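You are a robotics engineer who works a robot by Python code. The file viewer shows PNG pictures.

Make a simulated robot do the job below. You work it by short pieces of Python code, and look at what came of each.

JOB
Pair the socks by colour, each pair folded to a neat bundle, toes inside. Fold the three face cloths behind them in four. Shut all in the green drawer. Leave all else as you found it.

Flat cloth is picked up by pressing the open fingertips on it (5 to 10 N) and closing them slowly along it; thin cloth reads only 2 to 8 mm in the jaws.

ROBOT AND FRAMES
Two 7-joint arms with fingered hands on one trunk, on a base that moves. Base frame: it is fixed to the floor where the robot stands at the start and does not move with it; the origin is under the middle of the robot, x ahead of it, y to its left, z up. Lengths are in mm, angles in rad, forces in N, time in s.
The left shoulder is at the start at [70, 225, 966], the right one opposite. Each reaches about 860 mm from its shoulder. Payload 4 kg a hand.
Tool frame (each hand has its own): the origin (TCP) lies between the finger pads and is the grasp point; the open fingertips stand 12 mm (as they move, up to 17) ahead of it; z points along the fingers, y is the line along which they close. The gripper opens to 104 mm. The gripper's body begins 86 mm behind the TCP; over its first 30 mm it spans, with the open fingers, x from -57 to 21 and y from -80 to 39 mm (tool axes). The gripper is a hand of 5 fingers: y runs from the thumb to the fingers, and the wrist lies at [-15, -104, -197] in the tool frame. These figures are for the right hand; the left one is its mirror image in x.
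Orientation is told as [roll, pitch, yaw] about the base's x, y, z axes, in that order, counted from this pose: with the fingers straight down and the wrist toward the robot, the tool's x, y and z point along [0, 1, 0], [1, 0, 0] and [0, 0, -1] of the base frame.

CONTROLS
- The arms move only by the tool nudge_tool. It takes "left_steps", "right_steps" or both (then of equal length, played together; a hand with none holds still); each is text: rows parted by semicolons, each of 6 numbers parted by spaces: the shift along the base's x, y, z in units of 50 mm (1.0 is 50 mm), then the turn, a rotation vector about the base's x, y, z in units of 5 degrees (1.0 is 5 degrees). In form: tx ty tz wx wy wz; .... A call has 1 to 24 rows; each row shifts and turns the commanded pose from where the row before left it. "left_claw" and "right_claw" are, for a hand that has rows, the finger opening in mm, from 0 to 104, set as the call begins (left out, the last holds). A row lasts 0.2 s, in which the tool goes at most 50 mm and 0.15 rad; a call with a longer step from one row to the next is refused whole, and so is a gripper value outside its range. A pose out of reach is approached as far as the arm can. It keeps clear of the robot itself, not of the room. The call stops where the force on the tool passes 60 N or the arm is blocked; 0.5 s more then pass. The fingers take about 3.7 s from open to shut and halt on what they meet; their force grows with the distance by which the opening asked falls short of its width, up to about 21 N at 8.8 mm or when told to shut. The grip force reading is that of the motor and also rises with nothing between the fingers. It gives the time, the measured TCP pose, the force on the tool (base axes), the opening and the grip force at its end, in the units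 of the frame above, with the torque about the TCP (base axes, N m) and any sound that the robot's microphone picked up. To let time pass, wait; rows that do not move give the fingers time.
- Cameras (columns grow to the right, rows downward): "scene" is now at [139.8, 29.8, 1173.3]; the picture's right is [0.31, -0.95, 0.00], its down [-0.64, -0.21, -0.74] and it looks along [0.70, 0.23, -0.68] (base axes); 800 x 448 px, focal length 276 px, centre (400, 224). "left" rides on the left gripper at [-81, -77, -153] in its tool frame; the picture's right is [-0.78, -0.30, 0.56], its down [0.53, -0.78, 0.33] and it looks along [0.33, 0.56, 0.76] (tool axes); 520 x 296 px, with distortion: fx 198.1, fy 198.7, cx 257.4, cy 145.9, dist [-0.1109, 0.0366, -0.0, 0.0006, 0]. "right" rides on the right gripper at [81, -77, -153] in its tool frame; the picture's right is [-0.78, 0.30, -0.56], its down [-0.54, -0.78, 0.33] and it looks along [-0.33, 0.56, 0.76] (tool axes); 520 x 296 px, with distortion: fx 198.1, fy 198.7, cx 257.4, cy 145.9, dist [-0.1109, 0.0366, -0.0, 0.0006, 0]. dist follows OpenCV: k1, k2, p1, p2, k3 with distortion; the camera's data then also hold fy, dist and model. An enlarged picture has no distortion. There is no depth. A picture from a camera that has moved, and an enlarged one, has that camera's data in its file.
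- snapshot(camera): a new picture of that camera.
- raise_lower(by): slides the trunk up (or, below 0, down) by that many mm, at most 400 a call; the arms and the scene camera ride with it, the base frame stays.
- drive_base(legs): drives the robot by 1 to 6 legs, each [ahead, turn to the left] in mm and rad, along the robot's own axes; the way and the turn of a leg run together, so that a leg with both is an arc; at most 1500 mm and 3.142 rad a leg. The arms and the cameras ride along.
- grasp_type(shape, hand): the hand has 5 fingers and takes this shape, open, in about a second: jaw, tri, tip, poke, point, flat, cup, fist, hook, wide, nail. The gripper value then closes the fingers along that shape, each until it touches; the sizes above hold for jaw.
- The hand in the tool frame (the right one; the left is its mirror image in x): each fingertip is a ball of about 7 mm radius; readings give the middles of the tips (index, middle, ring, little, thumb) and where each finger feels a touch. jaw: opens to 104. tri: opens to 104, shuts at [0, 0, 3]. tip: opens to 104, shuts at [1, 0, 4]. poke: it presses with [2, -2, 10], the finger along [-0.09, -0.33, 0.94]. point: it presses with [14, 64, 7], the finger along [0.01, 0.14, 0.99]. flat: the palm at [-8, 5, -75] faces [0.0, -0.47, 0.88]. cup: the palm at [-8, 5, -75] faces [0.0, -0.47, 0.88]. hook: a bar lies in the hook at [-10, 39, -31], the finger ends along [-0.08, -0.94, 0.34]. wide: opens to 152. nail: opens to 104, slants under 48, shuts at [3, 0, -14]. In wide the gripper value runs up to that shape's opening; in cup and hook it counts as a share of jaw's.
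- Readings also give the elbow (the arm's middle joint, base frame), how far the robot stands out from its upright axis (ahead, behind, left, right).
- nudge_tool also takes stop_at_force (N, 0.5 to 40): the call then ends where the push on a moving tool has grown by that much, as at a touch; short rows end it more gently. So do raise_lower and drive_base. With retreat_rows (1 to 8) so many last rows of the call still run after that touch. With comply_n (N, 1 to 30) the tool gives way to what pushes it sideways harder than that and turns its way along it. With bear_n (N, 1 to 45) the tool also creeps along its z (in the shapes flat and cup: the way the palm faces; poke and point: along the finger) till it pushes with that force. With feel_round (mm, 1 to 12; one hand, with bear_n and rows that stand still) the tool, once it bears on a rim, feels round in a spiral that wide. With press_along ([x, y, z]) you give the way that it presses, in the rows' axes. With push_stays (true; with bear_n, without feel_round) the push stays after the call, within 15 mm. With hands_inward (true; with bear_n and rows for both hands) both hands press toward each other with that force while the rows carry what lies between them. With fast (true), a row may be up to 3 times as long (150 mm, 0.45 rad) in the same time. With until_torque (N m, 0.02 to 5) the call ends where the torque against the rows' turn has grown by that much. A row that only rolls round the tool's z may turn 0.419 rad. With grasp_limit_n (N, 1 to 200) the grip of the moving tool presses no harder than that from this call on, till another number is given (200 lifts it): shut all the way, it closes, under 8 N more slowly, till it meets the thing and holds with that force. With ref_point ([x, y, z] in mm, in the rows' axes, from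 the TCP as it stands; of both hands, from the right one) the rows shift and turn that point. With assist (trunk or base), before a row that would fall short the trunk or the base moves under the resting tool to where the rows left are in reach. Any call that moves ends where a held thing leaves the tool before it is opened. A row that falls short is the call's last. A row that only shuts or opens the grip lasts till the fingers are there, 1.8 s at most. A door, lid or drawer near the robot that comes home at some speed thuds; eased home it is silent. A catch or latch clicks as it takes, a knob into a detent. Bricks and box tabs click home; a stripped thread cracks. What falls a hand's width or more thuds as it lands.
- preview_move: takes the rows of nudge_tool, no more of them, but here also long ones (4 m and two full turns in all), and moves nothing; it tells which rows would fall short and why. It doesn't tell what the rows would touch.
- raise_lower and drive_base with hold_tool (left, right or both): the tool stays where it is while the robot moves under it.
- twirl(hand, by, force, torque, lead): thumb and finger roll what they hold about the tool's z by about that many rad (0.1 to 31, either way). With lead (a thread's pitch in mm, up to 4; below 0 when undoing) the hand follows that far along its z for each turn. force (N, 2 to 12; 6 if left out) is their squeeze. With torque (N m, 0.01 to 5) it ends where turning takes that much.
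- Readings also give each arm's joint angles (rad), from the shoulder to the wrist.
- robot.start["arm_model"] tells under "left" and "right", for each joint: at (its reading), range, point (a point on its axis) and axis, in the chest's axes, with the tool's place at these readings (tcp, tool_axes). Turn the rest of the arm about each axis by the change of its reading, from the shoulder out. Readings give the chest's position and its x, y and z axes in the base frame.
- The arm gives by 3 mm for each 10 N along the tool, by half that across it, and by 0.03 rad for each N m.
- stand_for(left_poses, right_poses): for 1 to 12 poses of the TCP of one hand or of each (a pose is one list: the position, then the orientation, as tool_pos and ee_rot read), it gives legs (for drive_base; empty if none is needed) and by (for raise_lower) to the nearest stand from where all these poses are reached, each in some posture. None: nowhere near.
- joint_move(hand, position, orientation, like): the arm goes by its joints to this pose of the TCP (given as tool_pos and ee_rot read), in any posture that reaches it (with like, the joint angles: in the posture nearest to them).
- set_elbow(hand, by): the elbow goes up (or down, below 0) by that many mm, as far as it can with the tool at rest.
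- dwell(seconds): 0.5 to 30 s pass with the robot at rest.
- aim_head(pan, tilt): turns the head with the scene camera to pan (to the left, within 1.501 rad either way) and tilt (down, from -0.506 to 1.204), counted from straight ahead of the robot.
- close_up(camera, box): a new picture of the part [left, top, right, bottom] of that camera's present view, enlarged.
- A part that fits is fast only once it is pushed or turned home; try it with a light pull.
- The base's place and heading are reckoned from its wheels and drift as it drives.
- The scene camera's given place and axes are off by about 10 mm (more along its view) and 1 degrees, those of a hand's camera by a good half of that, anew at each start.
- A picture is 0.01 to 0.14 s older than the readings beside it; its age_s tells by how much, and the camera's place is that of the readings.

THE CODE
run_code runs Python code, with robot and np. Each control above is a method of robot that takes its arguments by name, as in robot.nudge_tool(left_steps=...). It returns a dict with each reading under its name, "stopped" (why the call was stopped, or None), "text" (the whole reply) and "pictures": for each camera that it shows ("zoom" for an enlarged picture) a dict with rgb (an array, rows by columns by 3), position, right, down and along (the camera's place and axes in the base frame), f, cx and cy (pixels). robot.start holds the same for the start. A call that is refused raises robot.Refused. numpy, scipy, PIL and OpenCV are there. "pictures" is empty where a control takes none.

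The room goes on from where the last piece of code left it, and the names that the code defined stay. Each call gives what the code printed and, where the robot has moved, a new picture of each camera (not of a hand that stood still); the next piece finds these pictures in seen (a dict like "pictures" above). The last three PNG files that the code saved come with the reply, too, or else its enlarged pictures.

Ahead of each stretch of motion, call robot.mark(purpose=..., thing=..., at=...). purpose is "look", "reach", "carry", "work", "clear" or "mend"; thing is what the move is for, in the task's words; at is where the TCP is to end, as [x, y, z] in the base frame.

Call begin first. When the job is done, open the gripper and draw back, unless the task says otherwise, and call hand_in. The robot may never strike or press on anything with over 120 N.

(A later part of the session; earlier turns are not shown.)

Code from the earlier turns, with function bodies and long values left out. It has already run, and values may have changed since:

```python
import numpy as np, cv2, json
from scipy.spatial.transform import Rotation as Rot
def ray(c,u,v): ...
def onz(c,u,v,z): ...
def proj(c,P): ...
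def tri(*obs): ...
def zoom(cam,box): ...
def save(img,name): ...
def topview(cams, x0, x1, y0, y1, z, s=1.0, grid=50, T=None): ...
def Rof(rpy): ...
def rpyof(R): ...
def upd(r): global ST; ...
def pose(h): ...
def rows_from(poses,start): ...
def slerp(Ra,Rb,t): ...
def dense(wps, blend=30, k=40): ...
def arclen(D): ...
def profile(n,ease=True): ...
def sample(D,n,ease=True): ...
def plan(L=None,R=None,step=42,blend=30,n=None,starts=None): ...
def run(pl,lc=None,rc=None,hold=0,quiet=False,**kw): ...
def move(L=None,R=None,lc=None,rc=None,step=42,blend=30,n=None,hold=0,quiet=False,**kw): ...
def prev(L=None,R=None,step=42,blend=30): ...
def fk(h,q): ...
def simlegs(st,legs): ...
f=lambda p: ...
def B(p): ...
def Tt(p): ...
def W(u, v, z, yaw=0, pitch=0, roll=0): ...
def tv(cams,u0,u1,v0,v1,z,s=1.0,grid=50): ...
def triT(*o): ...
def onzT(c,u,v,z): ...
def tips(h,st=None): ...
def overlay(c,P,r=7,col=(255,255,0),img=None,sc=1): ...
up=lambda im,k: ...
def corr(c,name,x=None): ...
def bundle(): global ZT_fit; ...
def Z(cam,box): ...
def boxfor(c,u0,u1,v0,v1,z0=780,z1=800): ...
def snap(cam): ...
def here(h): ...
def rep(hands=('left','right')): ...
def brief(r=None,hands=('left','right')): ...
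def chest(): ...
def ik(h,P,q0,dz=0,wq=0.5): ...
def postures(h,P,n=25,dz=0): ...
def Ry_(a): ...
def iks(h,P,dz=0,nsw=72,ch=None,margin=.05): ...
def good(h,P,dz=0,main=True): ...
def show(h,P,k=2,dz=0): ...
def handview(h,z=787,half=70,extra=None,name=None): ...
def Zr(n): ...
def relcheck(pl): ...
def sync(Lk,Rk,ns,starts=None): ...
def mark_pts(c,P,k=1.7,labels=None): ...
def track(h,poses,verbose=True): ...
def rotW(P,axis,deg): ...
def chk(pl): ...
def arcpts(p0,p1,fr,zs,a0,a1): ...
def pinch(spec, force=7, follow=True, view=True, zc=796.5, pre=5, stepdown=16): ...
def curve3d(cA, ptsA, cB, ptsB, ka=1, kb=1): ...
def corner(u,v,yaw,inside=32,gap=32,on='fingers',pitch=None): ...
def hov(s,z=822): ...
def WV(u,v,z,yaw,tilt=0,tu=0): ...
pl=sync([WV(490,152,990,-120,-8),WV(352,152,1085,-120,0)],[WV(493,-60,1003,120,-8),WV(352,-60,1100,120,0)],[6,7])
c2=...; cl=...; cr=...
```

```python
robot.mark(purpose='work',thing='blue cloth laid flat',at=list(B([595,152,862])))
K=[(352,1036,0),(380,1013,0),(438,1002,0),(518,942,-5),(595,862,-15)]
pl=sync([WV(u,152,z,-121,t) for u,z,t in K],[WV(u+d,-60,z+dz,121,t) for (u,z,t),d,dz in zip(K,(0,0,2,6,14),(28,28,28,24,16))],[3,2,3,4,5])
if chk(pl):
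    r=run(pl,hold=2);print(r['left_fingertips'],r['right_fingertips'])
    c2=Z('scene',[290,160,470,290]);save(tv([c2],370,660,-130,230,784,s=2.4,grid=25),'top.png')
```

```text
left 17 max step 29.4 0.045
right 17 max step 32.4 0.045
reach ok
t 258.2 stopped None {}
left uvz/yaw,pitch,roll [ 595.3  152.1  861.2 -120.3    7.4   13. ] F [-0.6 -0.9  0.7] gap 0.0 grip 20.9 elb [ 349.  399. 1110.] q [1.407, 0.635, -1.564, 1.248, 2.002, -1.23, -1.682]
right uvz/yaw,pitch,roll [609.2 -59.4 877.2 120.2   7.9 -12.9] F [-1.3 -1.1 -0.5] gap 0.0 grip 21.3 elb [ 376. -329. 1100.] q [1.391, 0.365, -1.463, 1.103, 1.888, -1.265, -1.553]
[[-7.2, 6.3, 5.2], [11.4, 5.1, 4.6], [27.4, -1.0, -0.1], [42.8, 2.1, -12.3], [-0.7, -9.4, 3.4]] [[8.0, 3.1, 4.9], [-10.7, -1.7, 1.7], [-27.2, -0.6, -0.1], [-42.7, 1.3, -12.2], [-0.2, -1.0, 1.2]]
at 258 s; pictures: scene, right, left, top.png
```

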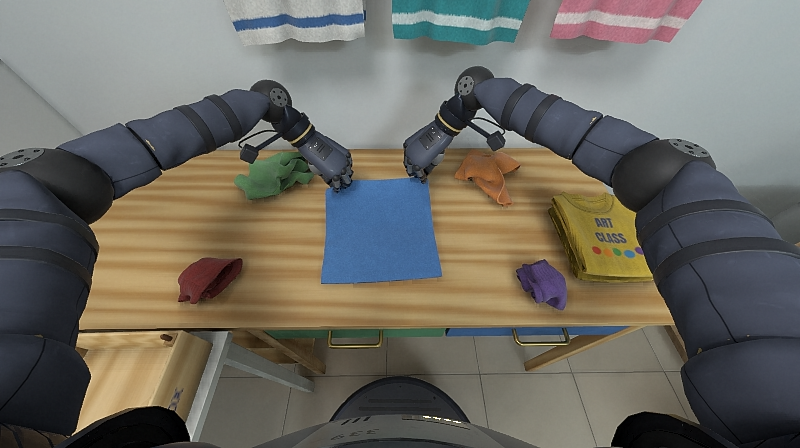

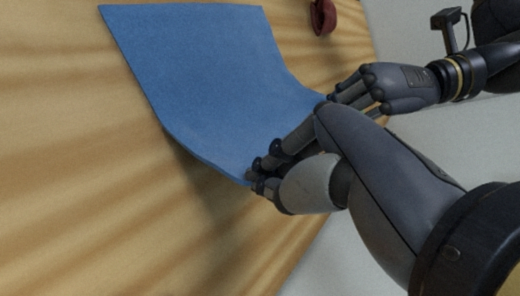

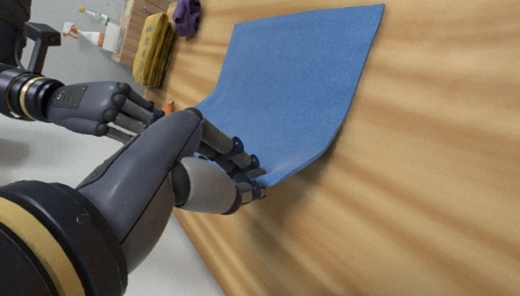

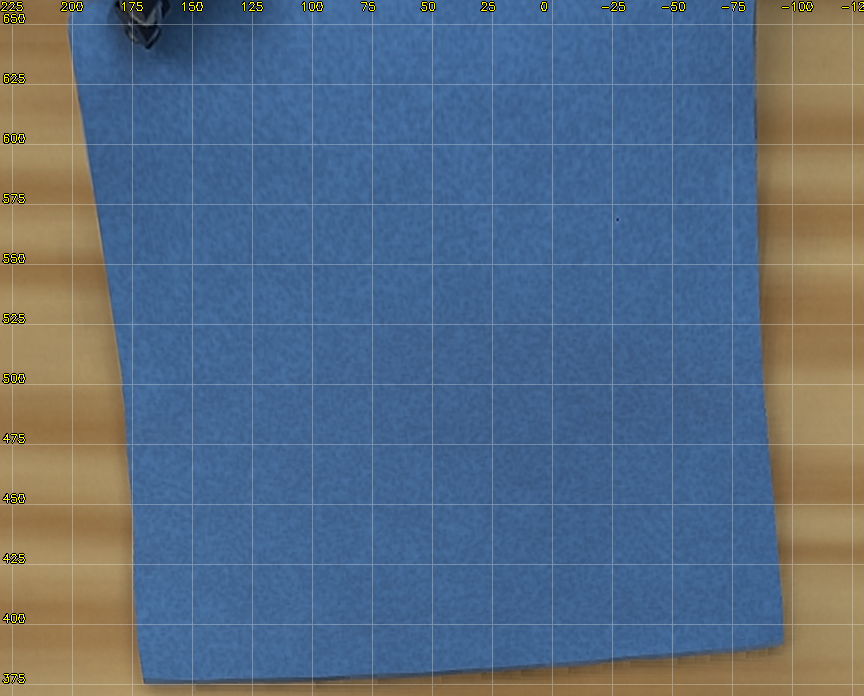

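```python
robot.mark(purpose='work',thing='blue cloth folded in half',at=list(B([406,143,800])))
pl=sync([WV(545,149,868,-126,-28),WV(480,145,862,-133,-42),WV(430,141,832,-138,-52),WV(412,140,812,-140,-55)],
        [WV(552,-65,884,126,-28),WV(478,-71,878,133,-42),WV(422,-76,838,138,-52),WV(404,-78,813,140,-55)],[4,4,4,3])
track('left',pl['left'][2::4]);track('right',pl['right'][2::4])
if chk(pl):
    r=run(pl,hold=2);print(r['left_fingertips'],r['right_fingertips'])
    c2=Z('scene',[290,200,470,310]);cl=Z('left',[190,110,370,260]);cr=Z('right',[150,110,330,260])
```

```text
[561. 150. 867.] [ 1.41  0.78 -1.58  1.58  1.84 -1.08 -1.58] dq 0.33 mg 0.93 elb [315. 443. -39.]
[495. 146. 864.] [ 1.33  0.96 -1.57  2.03  1.41 -0.95 -1.37] dq 0.45 mg 1.0 elb [271. 483. -49.]
[440. 142. 840.] [ 1.14  1.03 -1.57  2.3   0.9  -0.95 -1.17] dq 0.51 mg 1.0 elb [241. 497. -77.]
[412. 140. 812.] [ 0.98  1.03 -1.58  2.37  0.59 -0.98 -1.1 ] dq 0.3 mg 0.98 elb [ 226.  497. -104.]
[570. -63. 883.] [ 1.39  0.53 -1.49  1.48  1.73 -1.13 -1.42] dq 0.38 mg 0.88 elb [ 361. -374.  -52.]
[496. -70. 880.] [ 1.32  0.7  -1.5   1.98  1.31 -1.05 -1.18] dq 0.5 mg 0.96 elb [ 327. -423.  -63.]
[432. -75. 849.] [ 1.15  0.76 -1.55  2.27  0.82 -1.11 -1.  ] dq 0.49 mg 0.9 elb [ 301. -439. -102.]
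[404. -78. 813.] [ 1.    0.77 -1.6   2.33  0.54 -1.15 -0.98] dq 0.29 mg 0.86 elb [ 281. -440. -137.]
left 15 max step 17.2 0.08
right 15 max step 19.6 0.079
reach ok
t 261.8 stopped None {}
left uvz/yaw,pitch,roll [ 411.9  139.9  812.8 -124.    38.7   42.4] F [-0.4 -0.4 -0.4] gap 0.0 grip 20.9 elb [ 254.  491. 1082.] q [1.204, 1.009, -1.827, 2.37, 0.56, -0.92, -0.962]
right uvz/yaw,pitch,roll [403.9 -78.2 813.6 124.1  38.8 -42.6] F [-0.1 -0.2  0.4] gap 0.0 grip 21.0 elb [ 299. -439. 1056.] q [1.185, 0.747, -1.805, 2.33, 0.522, -1.077, -0.829]
[[-7.2, 6.3, 5.2], [10.6, 4.4, 3.8], [27.4, -1.0, -0.1], [42.8, 2.1, -12.3], [-0.7, -9.4, 3.4]] [[8.0, 3.1, 4.9], [-9.5, -2.4, 3.7], [-27.2, -0.6, -0.1], [-42.7, 1.3, -12.2], [0.1, -0.9, 1.2]]
at 262 s; pictures: scene, right, left, 483_zoom.png, 484_zoom.png, 485_zoom.png
```

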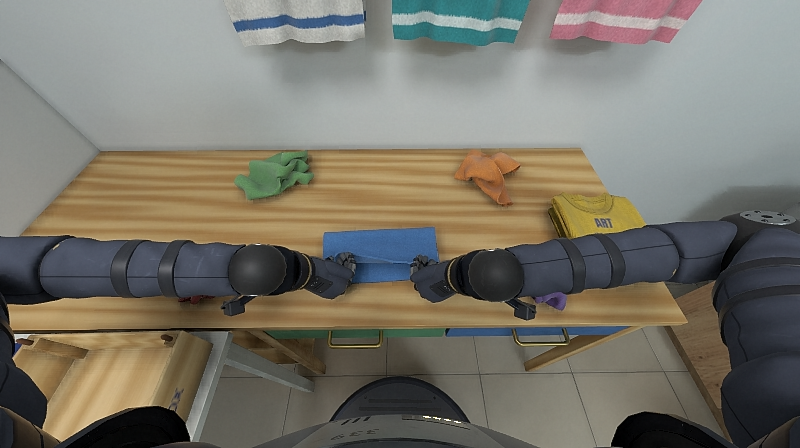

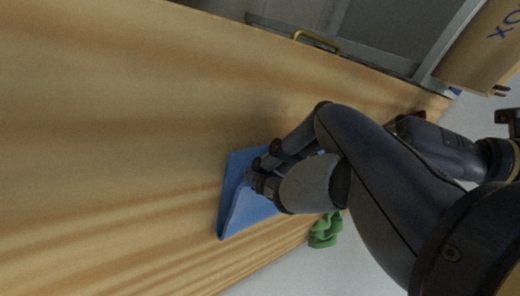

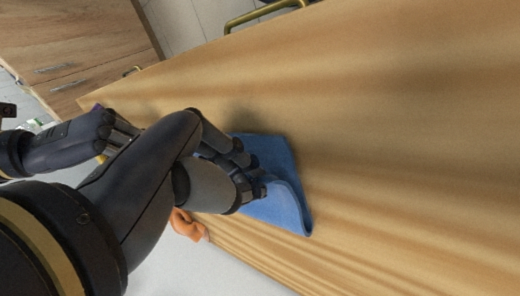

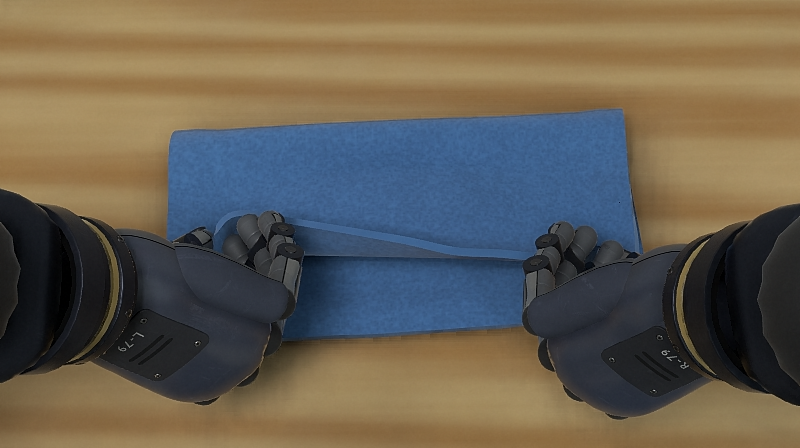

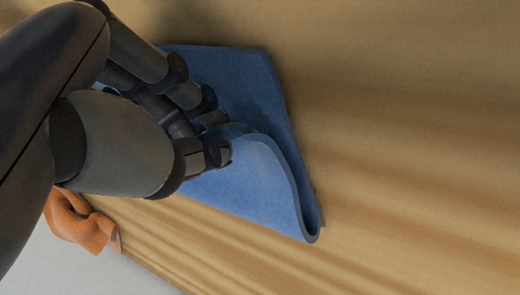

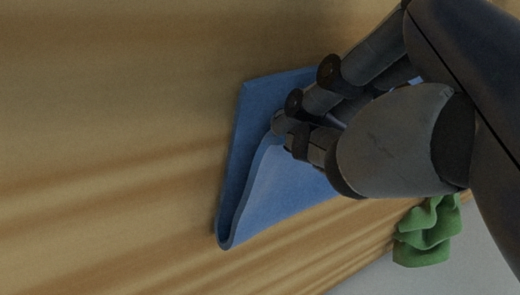

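```python
print('apex L',triT((c2,171,133),(cl,313,241)),'apex R',triT((c2,623,110),(cr,223,249)))
print('near L',onzT(cl,265,47,784),'near R',onzT(cr,244,82,784))
save(tv([c2],350,560,-130,230,788,s=2.4,grid=25),'top.png')
```

```text
apex L (array([497. , 178.1, 803.4]), [1.3, 1.3]) apex R (array([516.9, -88. , 797.5]), [0.6, 0.6])
near L [374.2 165.8 784. ] near R [387.1 -98.1 784. ]
at 262 s; pictures: top.png
```

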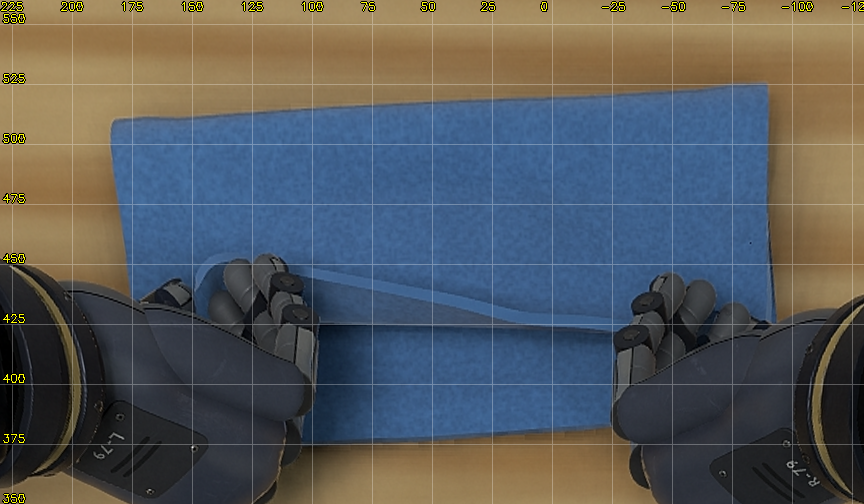

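```python
r=run(sync([WV(408,141,803,-140,-55)],[WV(399,-80,802,140,-55)],[2]),quiet=True)
robot.mark(purpose='clear',thing='blue cloth',at=list(B([390,210,880])))
pl=sync([WV(404,141,808,-140,-55),WV(372,145,818,-138,-52),WV(385,215,885,-110,-20)],[WV(395,-80,807,140,-55),WV(364,-84,817,138,-52),WV(385,-150,885,110,-20)],[3,3,7])
track('left',pl['left'][2::4])
if chk(pl):
    r=run(pl,lc=22,rc=22,hold=2)
    c2=Z('scene',[290,200,470,310]);cl=Z('left',[190,60,450,260]);cr=Z('right',[70,60,330,260])
    save(tv([c2],350,560,-130,230,788,s=2.4,grid=25),'top.png');save(np.vstack([cl['rgb'],cr['rgb']]),'a.png')
```

```text
[404. 141. 808.] [ 1.25  1.01 -1.92  2.38  0.51 -0.9  -0.91] dq 0.08 mg 0.65 elb [251. 494. -67.]
[373. 149. 825.] [ 1.34  1.08 -1.96  2.47  0.63 -0.87 -0.87] dq 0.12 mg 0.61 elb [235. 508. -47.]
[382. 201. 874.] [ 1.37  1.32 -1.66  2.32  1.57 -0.86 -1.2 ] dq 0.94 mg 0.91 elb [168. 540. -21.]
left 13 max step 20.0 0.149
STEP TOO LONG
right 13 max step 19.2 0.149
STEP TOO LONG
reach ok
at 263 s; pictures: scene, right, left
```

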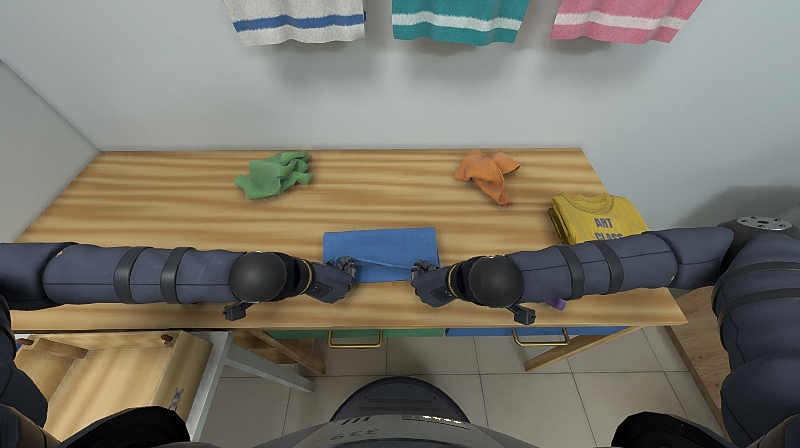

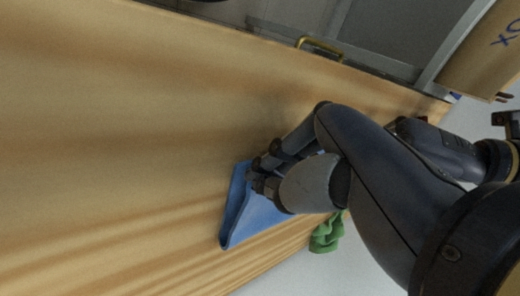

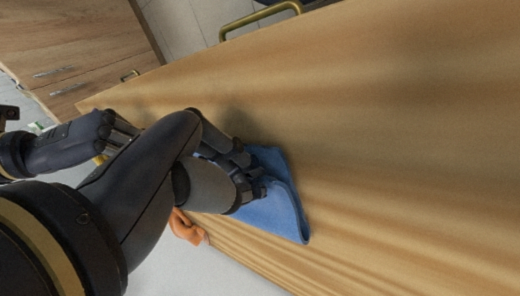

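```python
_sync=sync
def sync(Lk,Rk,ns,starts=None):
    ns=list(ns)
    for it in range(30):
        pl=_sync(Lk,Rk,ns,starts);bad=None
        for h,v in pl.items():
            v=[(starts or {}).get(h) or pose(h)]+list(v)
            for i,(a,b) in enumerate(zip(v[:-1],v[1:])):
                if np.linalg.norm(a[0]-b[0])>48 or np.linalg.norm(Rot.from_matrix(b[1]@a[1].T).as_rotvec())>.145: bad=i;break
            if bad is not None: break
        if bad is None: return pl
        ns[int(np.searchsorted(np.cumsum(ns),bad+1))]+=1
    return pl
pl=sync([WV(404,141,808,-140,-55),WV(372,145,818,-138,-52),WV(390,215,885,-110,-20)],[WV(395,-80,807,140,-55),WV(364,-84,817,138,-52),WV(390,-150,885,110,-20)],[3,3,7])
if chk(pl):
    r=run(pl,lc=22,rc=22,hold=2)
    c2=Z('scene',[290,200,470,310]);cl=Z('left',[190,60,450,260]);cr=Z('right',[70,60,330,260])
    save(tv([c2],350,560,-130,230,788,s=2.4,grid=25),'top.png');save(np.vstack([cl['rgb'],cr['rgb']]),'a.png')
```

```text
left 14 max step 17.6 0.13
right 14 max step 17.1 0.13
reach ok
t 266.2 stopped None {}
left uvz/yaw,pitch,roll [ 390.2  215.5  885.2 -109.     6.8   18.6] F [-0.3 -0.6 -0.3] gap 21.3 grip 0.0 elb [ 170.  539. 1141.] q [1.428, 1.342, -1.662, 2.236, 1.766, -0.902, -1.26]
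right uvz/yaw,pitch,roll [ 390.2 -150.3  885.5  109.     6.6  -19. ] F [-1.1 -0.   0.3] gap 23.8 grip 0.0 elb [ 223. -516. 1121.] q [1.358, 1.115, -1.581, 2.257, 1.583, -0.897, -0.976]
at 266 s; pictures: scene, right, left, top.png, a.png
```

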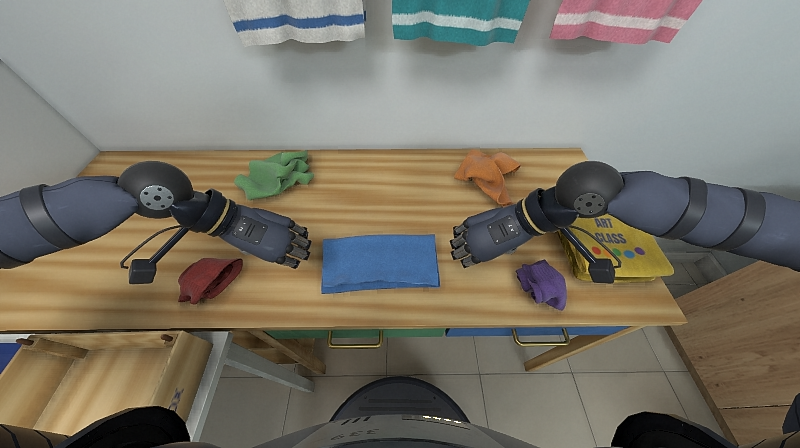

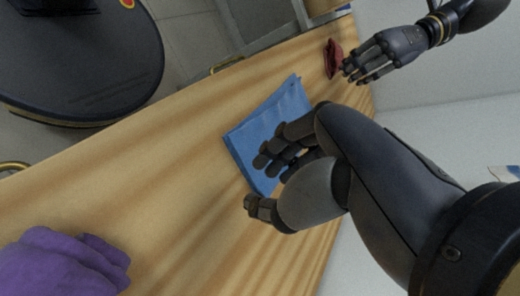

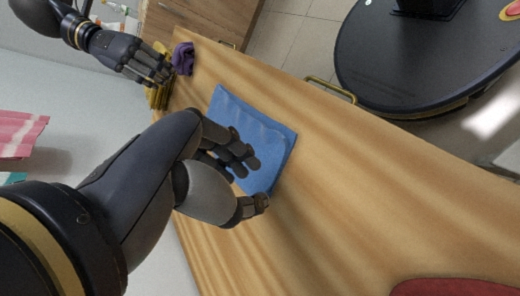

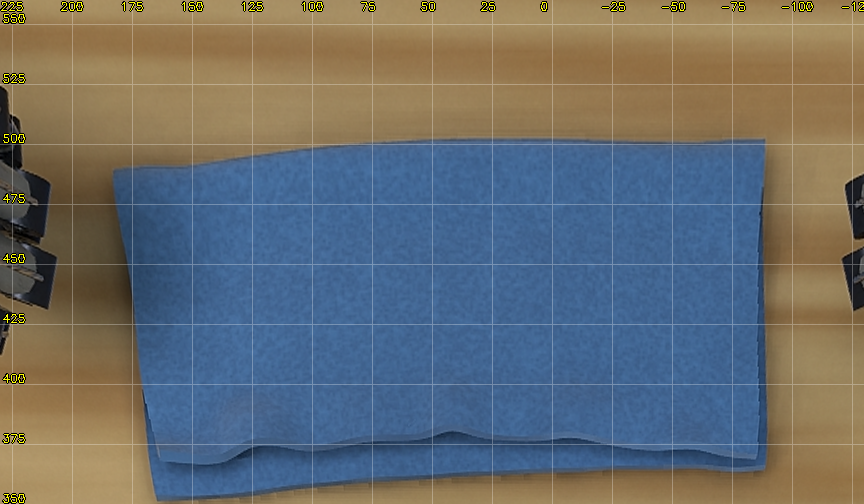

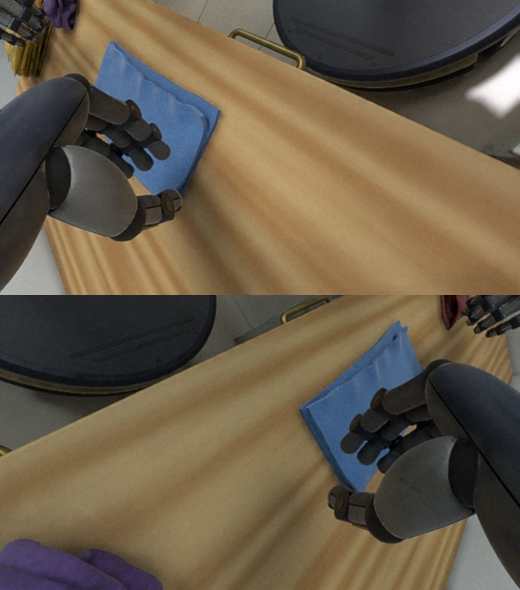

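```python
sL=corner(420,173,-84,inside=42,gap=40,pitch=-5)
robot.mark(purpose='reach',thing='blue cloth left end',at=list(B([sL['u'],sL['v'],796])))
pl=sync([hov(sL,825)],None,[6])
if chk(pl):
    r=run(pl,lc=40,hold=1)
    a,cl=handview('left',half=70);save(a,'b.png')
```

```text
left 6 max step 21.3 0.14
reach ok
t 267.9 stopped None {}
left uvz/yaw,pitch,roll [421.7 158.1 823.8 -84.1  -4.9   0.1] F [ 0.1 -1.8 -1. ] gap 38.2 grip 0.1 elb [ 237.  507. 1111.] q [1.328, 1.103, -1.745, 1.988, 1.857, -0.677, -0.852]
at 268 s; pictures: scene, left, b.png
```

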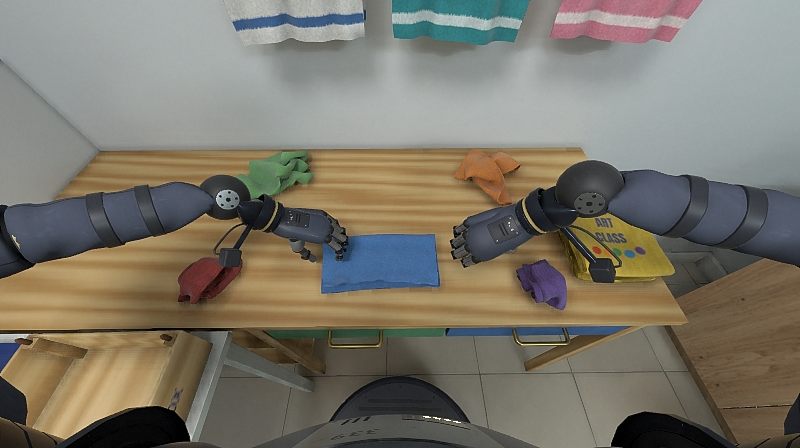

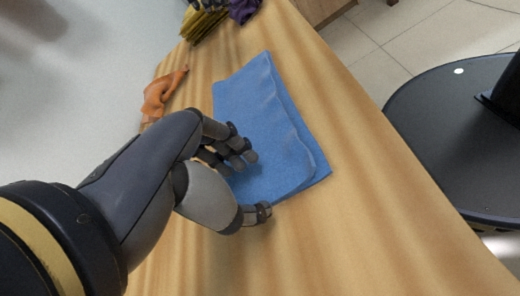

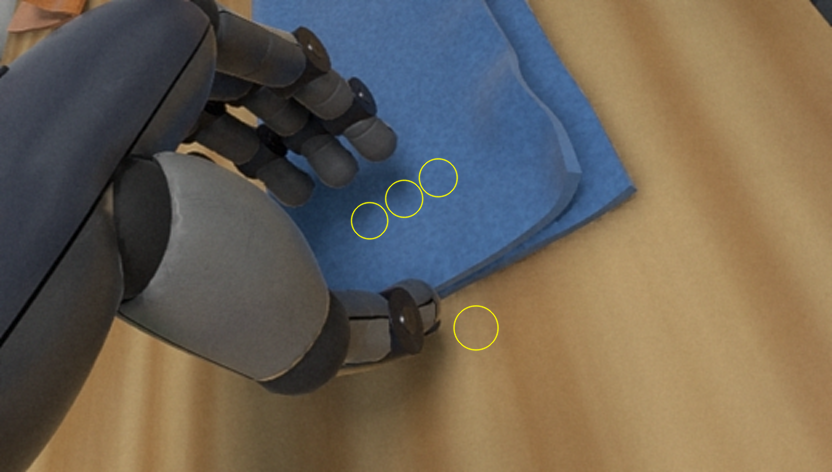

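```python
pinch({'left':sL},zc=800,force=7)
robot.mark(purpose='work',thing='blue cloth folded in four',at=list(B([428,-60,810])))
p=here('left')
pl=sync([W(p[0]+1,p[1]-7,828,-84,3),W(425,95,862,-86,16),W(427,50,876,-87,28)],[WV(400,-180,895,105,-16),WV(430,-250,915,92,-8),WV(470,-310,930,75,0)],[3,3,3])
if chk(pl):
    r=run(pl,hold=1);print(r['left_fingertips'])
    c2=Z('scene',[300,200,460,310]);cl=Z('left',[190,80,420,260]);save(np.vstack([c2['rgb'],cv2.resize(cl['rgb'],(800,454),interpolation=cv2.INTER_CUBIC)]),'b.png')
```

```text
t 270.1 stopped None {'left_touch': [None, None, None, None, [-3.8, -31.4, 12.8]]}
left uvz/yaw,pitch,roll [421.5 157.8 794.7 -84.1  -5.1   0.2] F [-1.1 -2.1  5.8] gap 40.9 grip 0.1 elb [ 240.  503. 1098.] q [1.258, 1.077, -1.752, 1.941, 1.845, -0.628, -0.902]
t 272.4 stopped None {}
left uvz/yaw,pitch,roll [423.9 139.4 796.5 -84.   -5.5   0.1] F [-0.3  1.2  8.1] gap 0.0 grip 21.3 elb [ 252.  495. 1095.] q [1.264, 1.035, -1.752, 1.943, 1.81, -0.613, -0.838]
left [[-9.1, 5.3, 5.3], [11.1, 6.4, 3.9], [27.6, 1.6, 1.2], [42.7, 2.5, -11.4], [-0.8, -12.0, 3.8]] idx-thumb 19.2 mid-thumb 21.9
left 9 max step 19.4 0.087
right 9 max step 30.2 0.136
reach ok
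t 274.8 stopped None {}
left uvz/yaw,pitch,roll [426.5  50.8 872.5 -87.   28.2  -0.1] F [-0.6 -1.5 -0.7] gap 0.0 grip 20.5 elb [ 380.  346. 1167.] q [1.614, 0.452, -1.817, 1.871, 1.557, -1.189, -0.093]
right uvz/yaw,pitch,roll [ 471.1 -310.3  930.1   75.1    0.3    0.3] F [-1.4  0.2 -0.5] gap 23.8 grip 0.1 elb [ 175. -538. 1145.] q [1.443, 1.283, -1.508, 1.77, 2.044, -1.117, -0.972]
[[-3.9, 5.2, 5.1], [11.1, 6.4, 3.9], [27.2, -0.4, -0.4], [42.7, 2.5, -11.4], [0.4, -10.0, 4.1]]
at 275 s; pictures: scene, right, left, a.png, b.png
```

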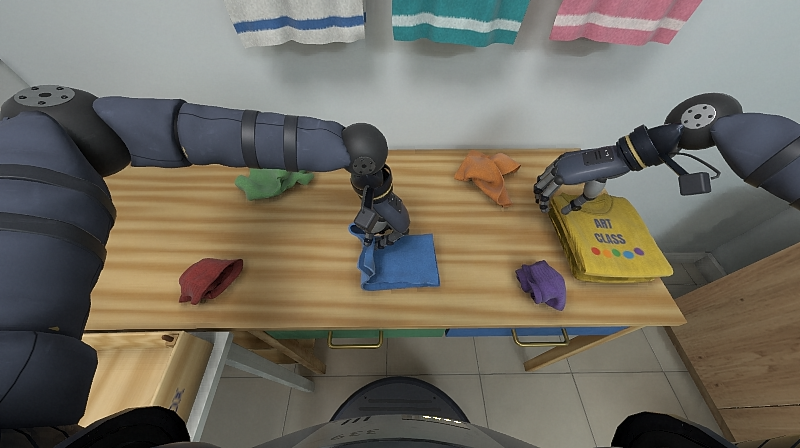

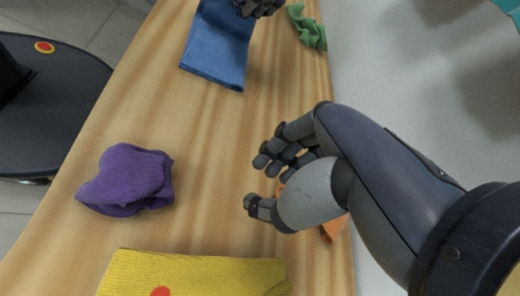

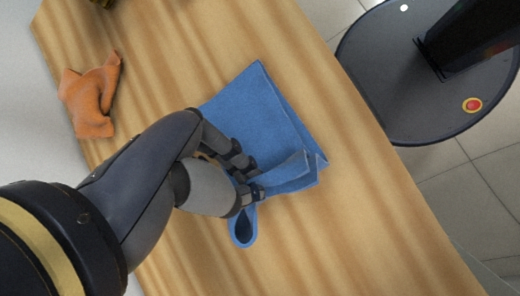

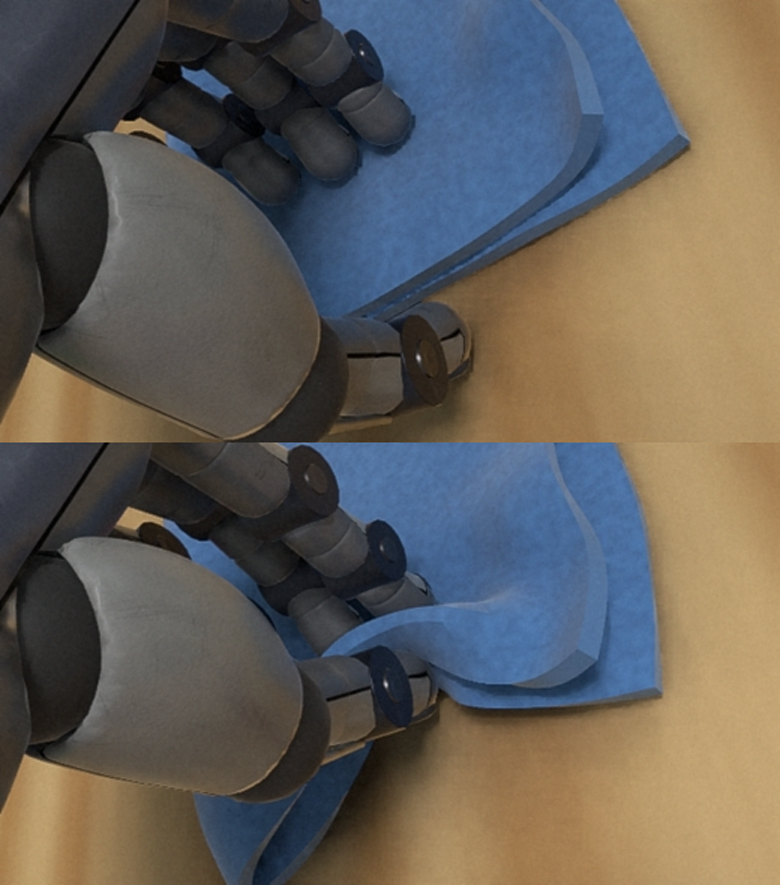

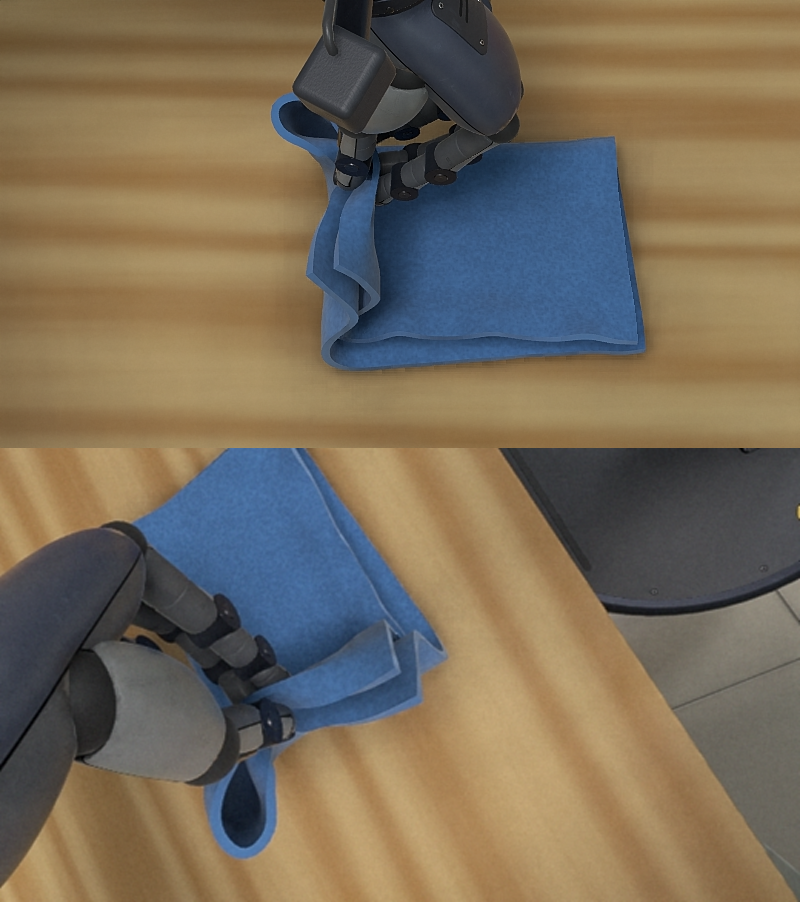

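```python
pl=sync([W(428,0,866,-89,42),W(429,-42,838,-90,54),W(429,-58,816,-90,58)],None,[3,3,3])
track('left',pl['left'][2::3])
if chk(pl):
    r=run(pl,hold=1);print(r['left_fingertips'])
    c2=Z('scene',[330,210,480,310]);cl=Z('left',[190,90,400,280]);cr=Z('right',[150,0,300,110])
```

```text
[428.  -0. 866.] [ 1.6   0.13 -1.84  1.62  1.59 -1.39 -0.05] dq 0.32 mg 0.53 elb [400. 248.   5.]
[429. -42. 838.] [ 1.52 -0.15 -1.9   1.3   1.58 -1.54 -0.1 ] dq 0.32 mg 0.25 elb [393. 156. -22.]
[429. -58. 816.] [ 1.46 -0.27 -1.95  1.14  1.57 -1.57 -0.14] dq 0.17 mg 0.13 elb [381. 120. -41.]
left 9 max step 21.2 0.101
reach ok
t 277.2 stopped None {}
left uvz/yaw,pitch,roll [428.9 -58.7 815.5 -90.3  58.2  -0.1] F [-2.  -0.   0.6] gap 0.0 grip 20.8 elb [ 380.  122. 1090.] q [1.375, -0.241, -1.819, 1.134, 1.426, -1.677, -0.145]
[[-5.8, 5.0, 4.2], [11.5, 6.0, 2.7], [27.2, -0.4, -0.4], [42.7, 2.5, -11.4], [0.4, -10.5, 3.6]]
at 277 s; pictures: scene, left, 515_zoom.png, 516_zoom.png, 517_zoom.png
```

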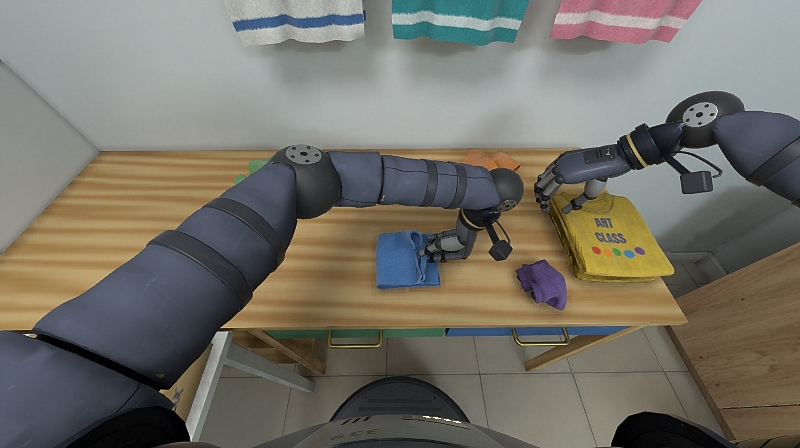

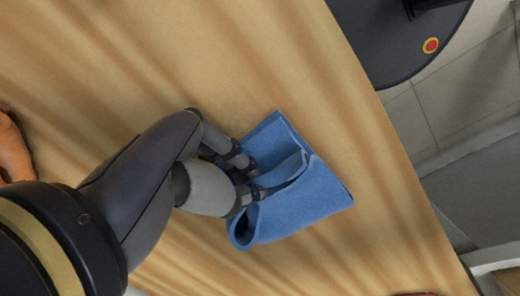

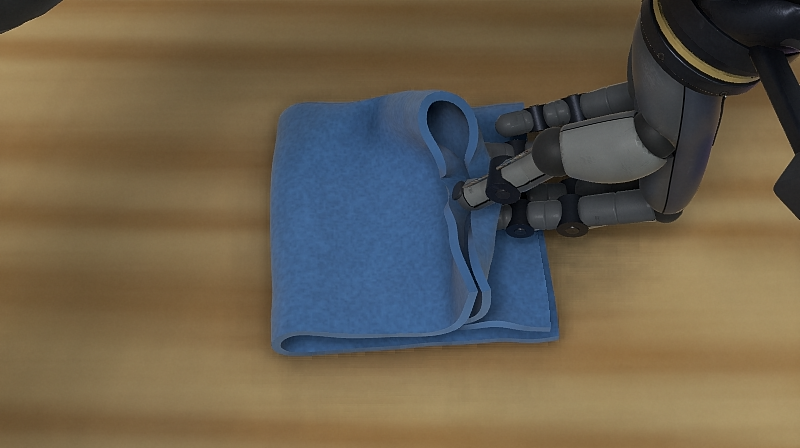

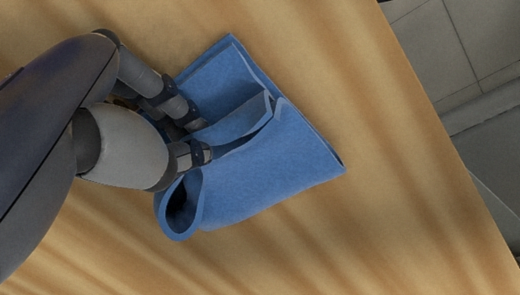

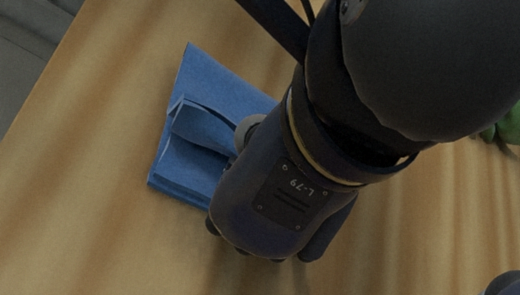

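```python
print('apex near',triT((c2,272,345),(cl,346,171),(cr,189,42)),'right near',triT((c2,558,342),(cl,232,33),(cr,146,184)))
save(tv([c2],340,540,-120,80,792,s=3,grid=25),'top.png')
```

```text
apex near (array([364.2,  47.7, 798.4]), [2.0, 2.9, 1.5]) right near (array([372. , -91.4, 779.1]), [1.0, 2.0, 1.1])
at 277 s; pictures: top.png
```

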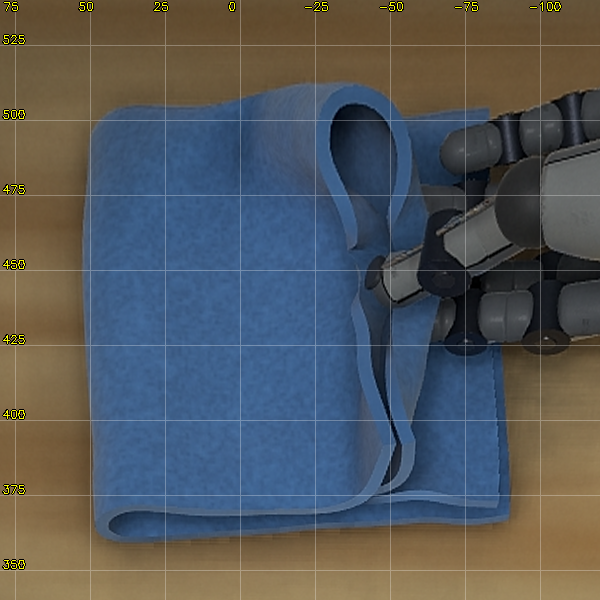

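```python
r=run(sync([W(429,-73,815,-90,58)],None,[3]),quiet=True)
robot.mark(purpose='clear',thing='blue cloth',at=list(B([440,-60,880])))
pl=sync([W(429,-76,818,-90,56),W(430,-108,826,-88,44),W(440,-75,885,-80,15)],None,[3,4,5])
track('left',pl['left'][2::3])
if chk(pl):
    r=run(pl,lc=20,hold=2)
    c2=Z('scene',[330,210,480,310]);cl=Z('left',[190,90,440,290]);cr=Z('right',[150,0,300,110])
```

```text
[429. -76. 818.] [ 1.34 -0.26 -1.74  1.1   1.36 -1.7  -0.16] dq 0.03 mg 0.14 elb [374. 121. -76.]
[ 429. -103.  823.] [ 1.33 -0.24 -1.66  1.13  1.35 -1.63 -0.14] dq 0.08 mg 0.16 elb [376. 126. -77.]
[434. -97. 849.] [ 1.31 -0.   -1.51  1.44  1.3  -1.49 -0.03] dq 0.31 mg 0.4 elb [389. 204. -84.]
[440. -75. 885.] [ 1.3   0.24 -1.41  1.71  1.3  -1.31  0.05] dq 0.27 mg 0.64 elb [384. 285. -85.]
left 12 max step 19.5 0.139
reach ok
t 281.2 stopped None {}
left uvz/yaw,pitch,roll [440.2 -75.1 885.1 -80.2  14.8   0. ] F [-1.9 -0.6  1.7] gap 21.3 grip 0.0 elb [ 381.  277. 1051.] q [1.229, 0.232, -1.337, 1.71, 1.248, -1.37, 0.021]
at 281 s; pictures: scene, left, 522_zoom.png, 523_zoom.png, 524_zoom.png
```

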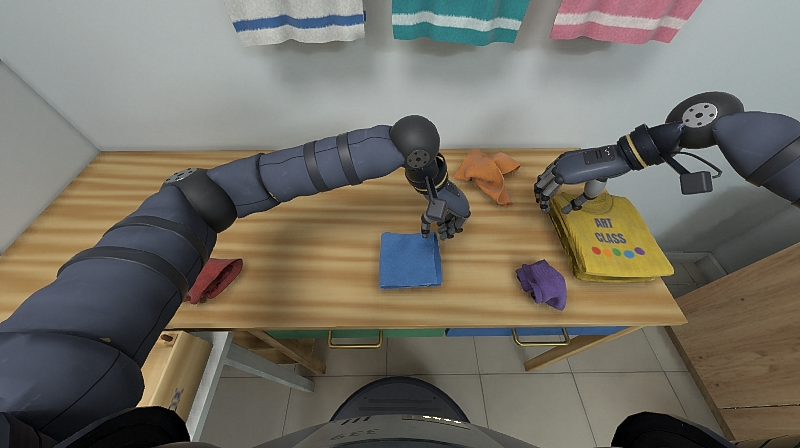

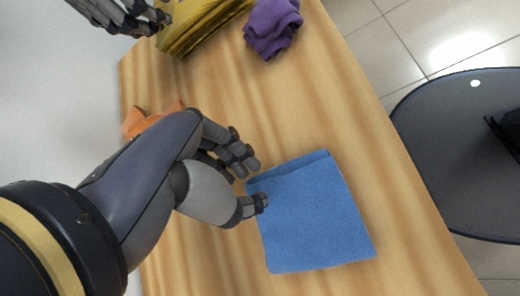

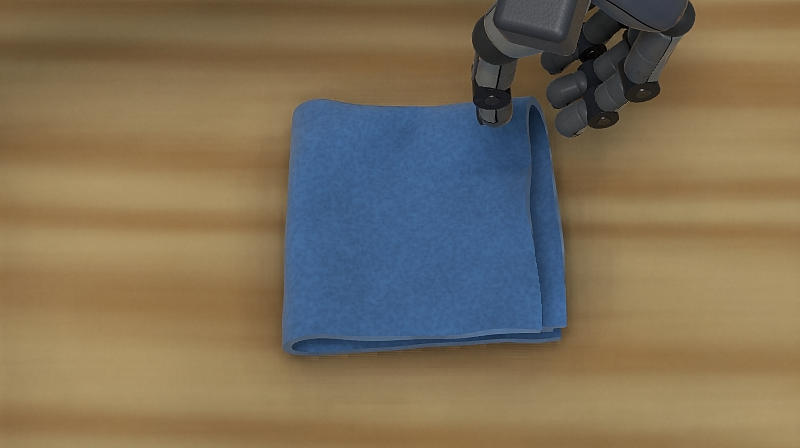

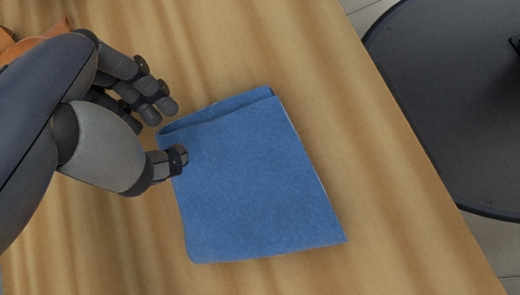

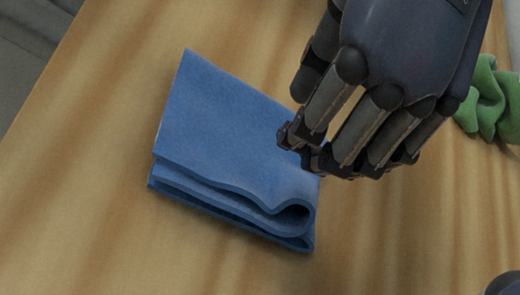

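```python
robot.mark(purpose='reach',thing='folded blue cloth',at=list(B([425,-22,804])))
r=run(sync([W(426,-26,850,-78,3),W(425,-22,808,-78,0)],None,[5,4]),lc=62,quiet=True)
r=upd(robot.nudge_tool(left_steps=Zr(6),bear_n=3.5));brief(r,['left'])
robot.mark(purpose='carry',thing='folded blue cloth',at=list(B([528,425,804])))
z=here('left')[2]
r=run(sync([W(436,20,z-.3,-78,0)],None,[4]))
c2=Z('scene',[300,210,470,310]);cl=Z('left',[150,80,440,290])
```

```text
t 285.3 stopped None {}
left uvz/yaw,pitch,roll [424.8 -22.2 806.4 -78.1   0.    0.1] F [1.2 0.4 2.2] gap 63.3 grip 0.1 elb [315. 376. 989.] q [0.946, 0.546, -1.319, 1.911, 1.094, -1.007, -0.087]
t 286.6 stopped None {}
left uvz/yaw,pitch,roll [435.8  19.7 805.6 -78.    0.    0.1] F [ 0.9 -0.2  2.3] gap 52.2 grip 3.1 elb [299. 408. 999.] q [0.939, 0.656, -1.292, 1.922, 1.185, -0.979, -0.201]
at 287 s; pictures: scene, left, 529_zoom.png, 530_zoom.png
```

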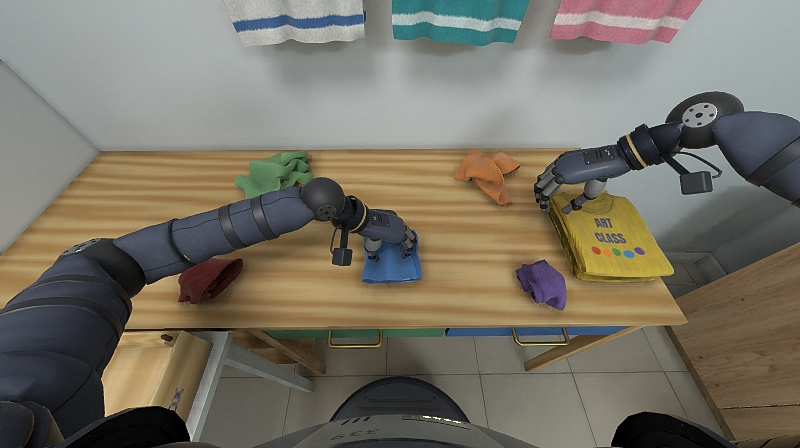

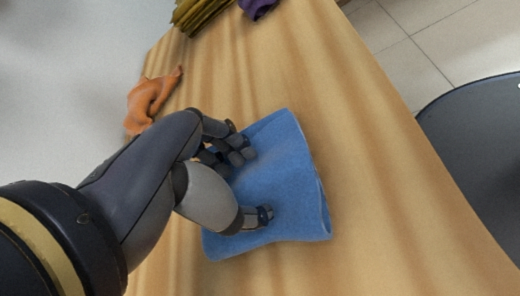

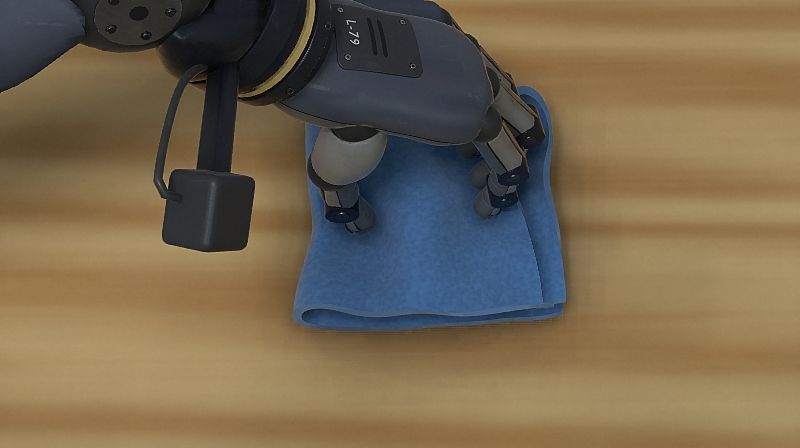

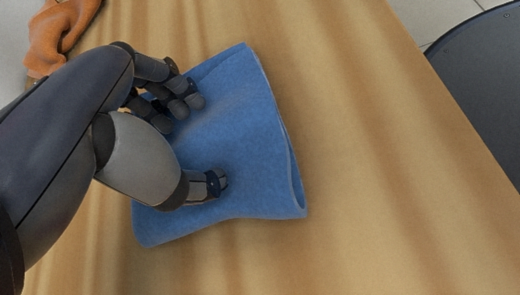

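```python
pl=sync([W(490,170,806,-80,0),W(526,300,806,-84,0),W(530,420,806,-86,0)],None,[6,4,5])
track('left',pl['left'][2::4])
if chk(pl):
    r=run(pl,lc=64,hold=1)
    c2=Z('scene',[170,160,340,280])
```

```text
[456.  73. 806.] [ 0.98  0.78 -1.3   1.88  1.36 -0.93 -0.39] dq 0.19 mg 1.0 elb [ 278.  444. -134.]
[500. 201. 806.] [ 0.95  0.97 -1.18  1.67  1.72 -1.02 -0.91] dq 0.52 mg 0.99 elb [ 239.  486. -113.]
[529. 330. 806.] [ 0.91  1.01 -1.04  1.32  1.9  -1.27 -1.37] dq 0.46 mg 0.74 elb [ 226.  496. -108.]
[530. 420. 806.] [ 0.97  1.03 -1.07  1.04  1.98 -1.41 -1.64] dq 0.28 mg 0.59 elb [227. 499. -96.]
left 15 max step 35.8 0.021
reach ok
t 290.5 stopped None {}
left uvz/yaw,pitch,roll [530.2 420.3 806.  -85.7  -0.1  -0.1] F [-1.5 -0.7  0.8] gap 51.7 grip 1.0 elb [ 233.  496. 1057.] q [0.955, 1.028, -1.037, 1.04, 1.969, -1.422, -1.637]
at 290 s; pictures: scene, left, 534_zoom.png
```

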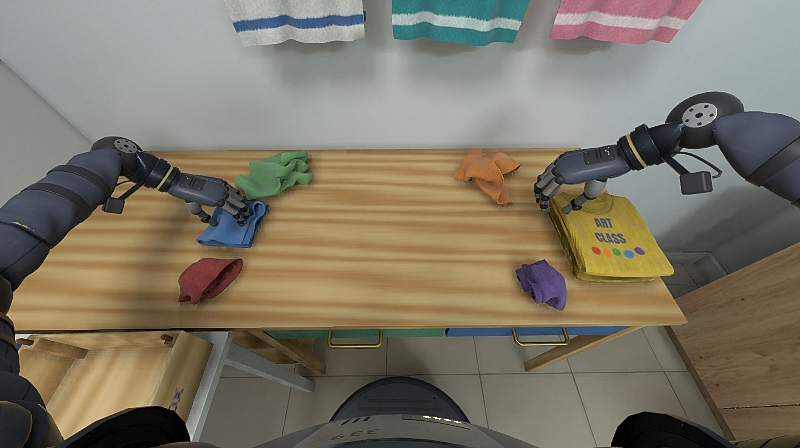

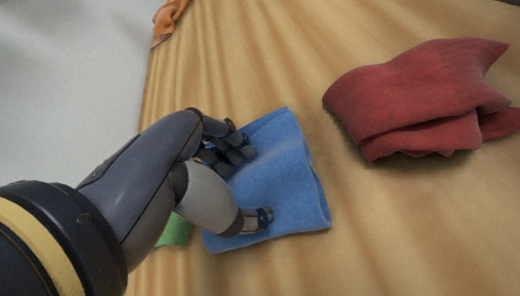

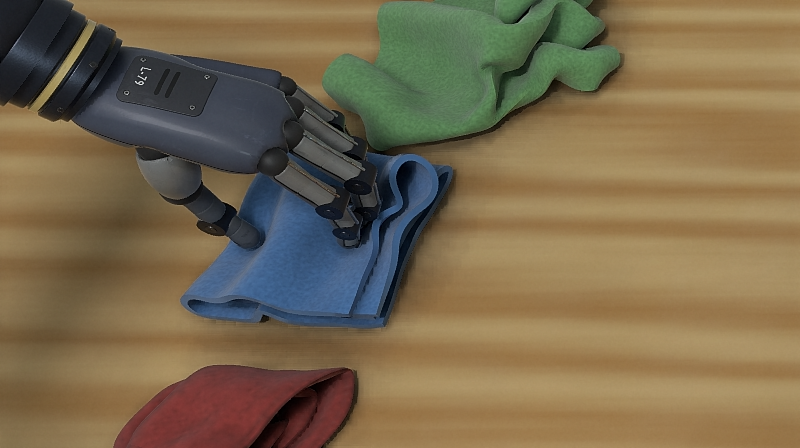

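```python
robot.mark(purpose='clear',thing='folded blue cloth',at=list(B([560,250,900])))
r=run({'left':[W(530,420,z,-86) for z in(806,806,807,812,826)]},lc=68,quiet=True)
robot.mark(purpose='reach',thing='orange cloth',at=list(B([620,-240,900])))
pl=sync([W(535,400,875,-80),W(560,260,900,-50)],[W(510,-295,925,60),W(610,-250,905,10)],[3,7])
if chk(pl):
    r=run(pl,lc=43,rc=43,hold=1)
    so=Z('scene',[425,138,555,211]);cr=Z('right',[150,40,400,220]);c2=Z('scene',[180,140,340,260])
```

```text
left 11 max step 24.8 0.088
right 11 max step 18.5 0.144
reach ok
t 294.5 stopped None {}
left uvz/yaw,pitch,roll [559.7 260.  899.8 -50.2   0.3   0.1] F [-0.3 -0.8  0.5] gap 41.6 grip 0.1 elb [ 235.  503. 1084.] q [1.091, 1.07, -1.11, 1.698, 1.557, -1.019, -0.347]
right uvz/yaw,pitch,roll [ 610.2 -249.6  904.9    9.7   -0.2    0.1] F [-1.7 -1.9 -0.1] gap 42.0 grip 0.1 elb [ 275. -483. 1140.] q [1.503, 0.937, -1.644, 1.717, 1.075, -0.937, 0.771]
at 295 s; pictures: scene, right, left, 539_zoom.png, 540_zoom.png, 541_zoom.png
```

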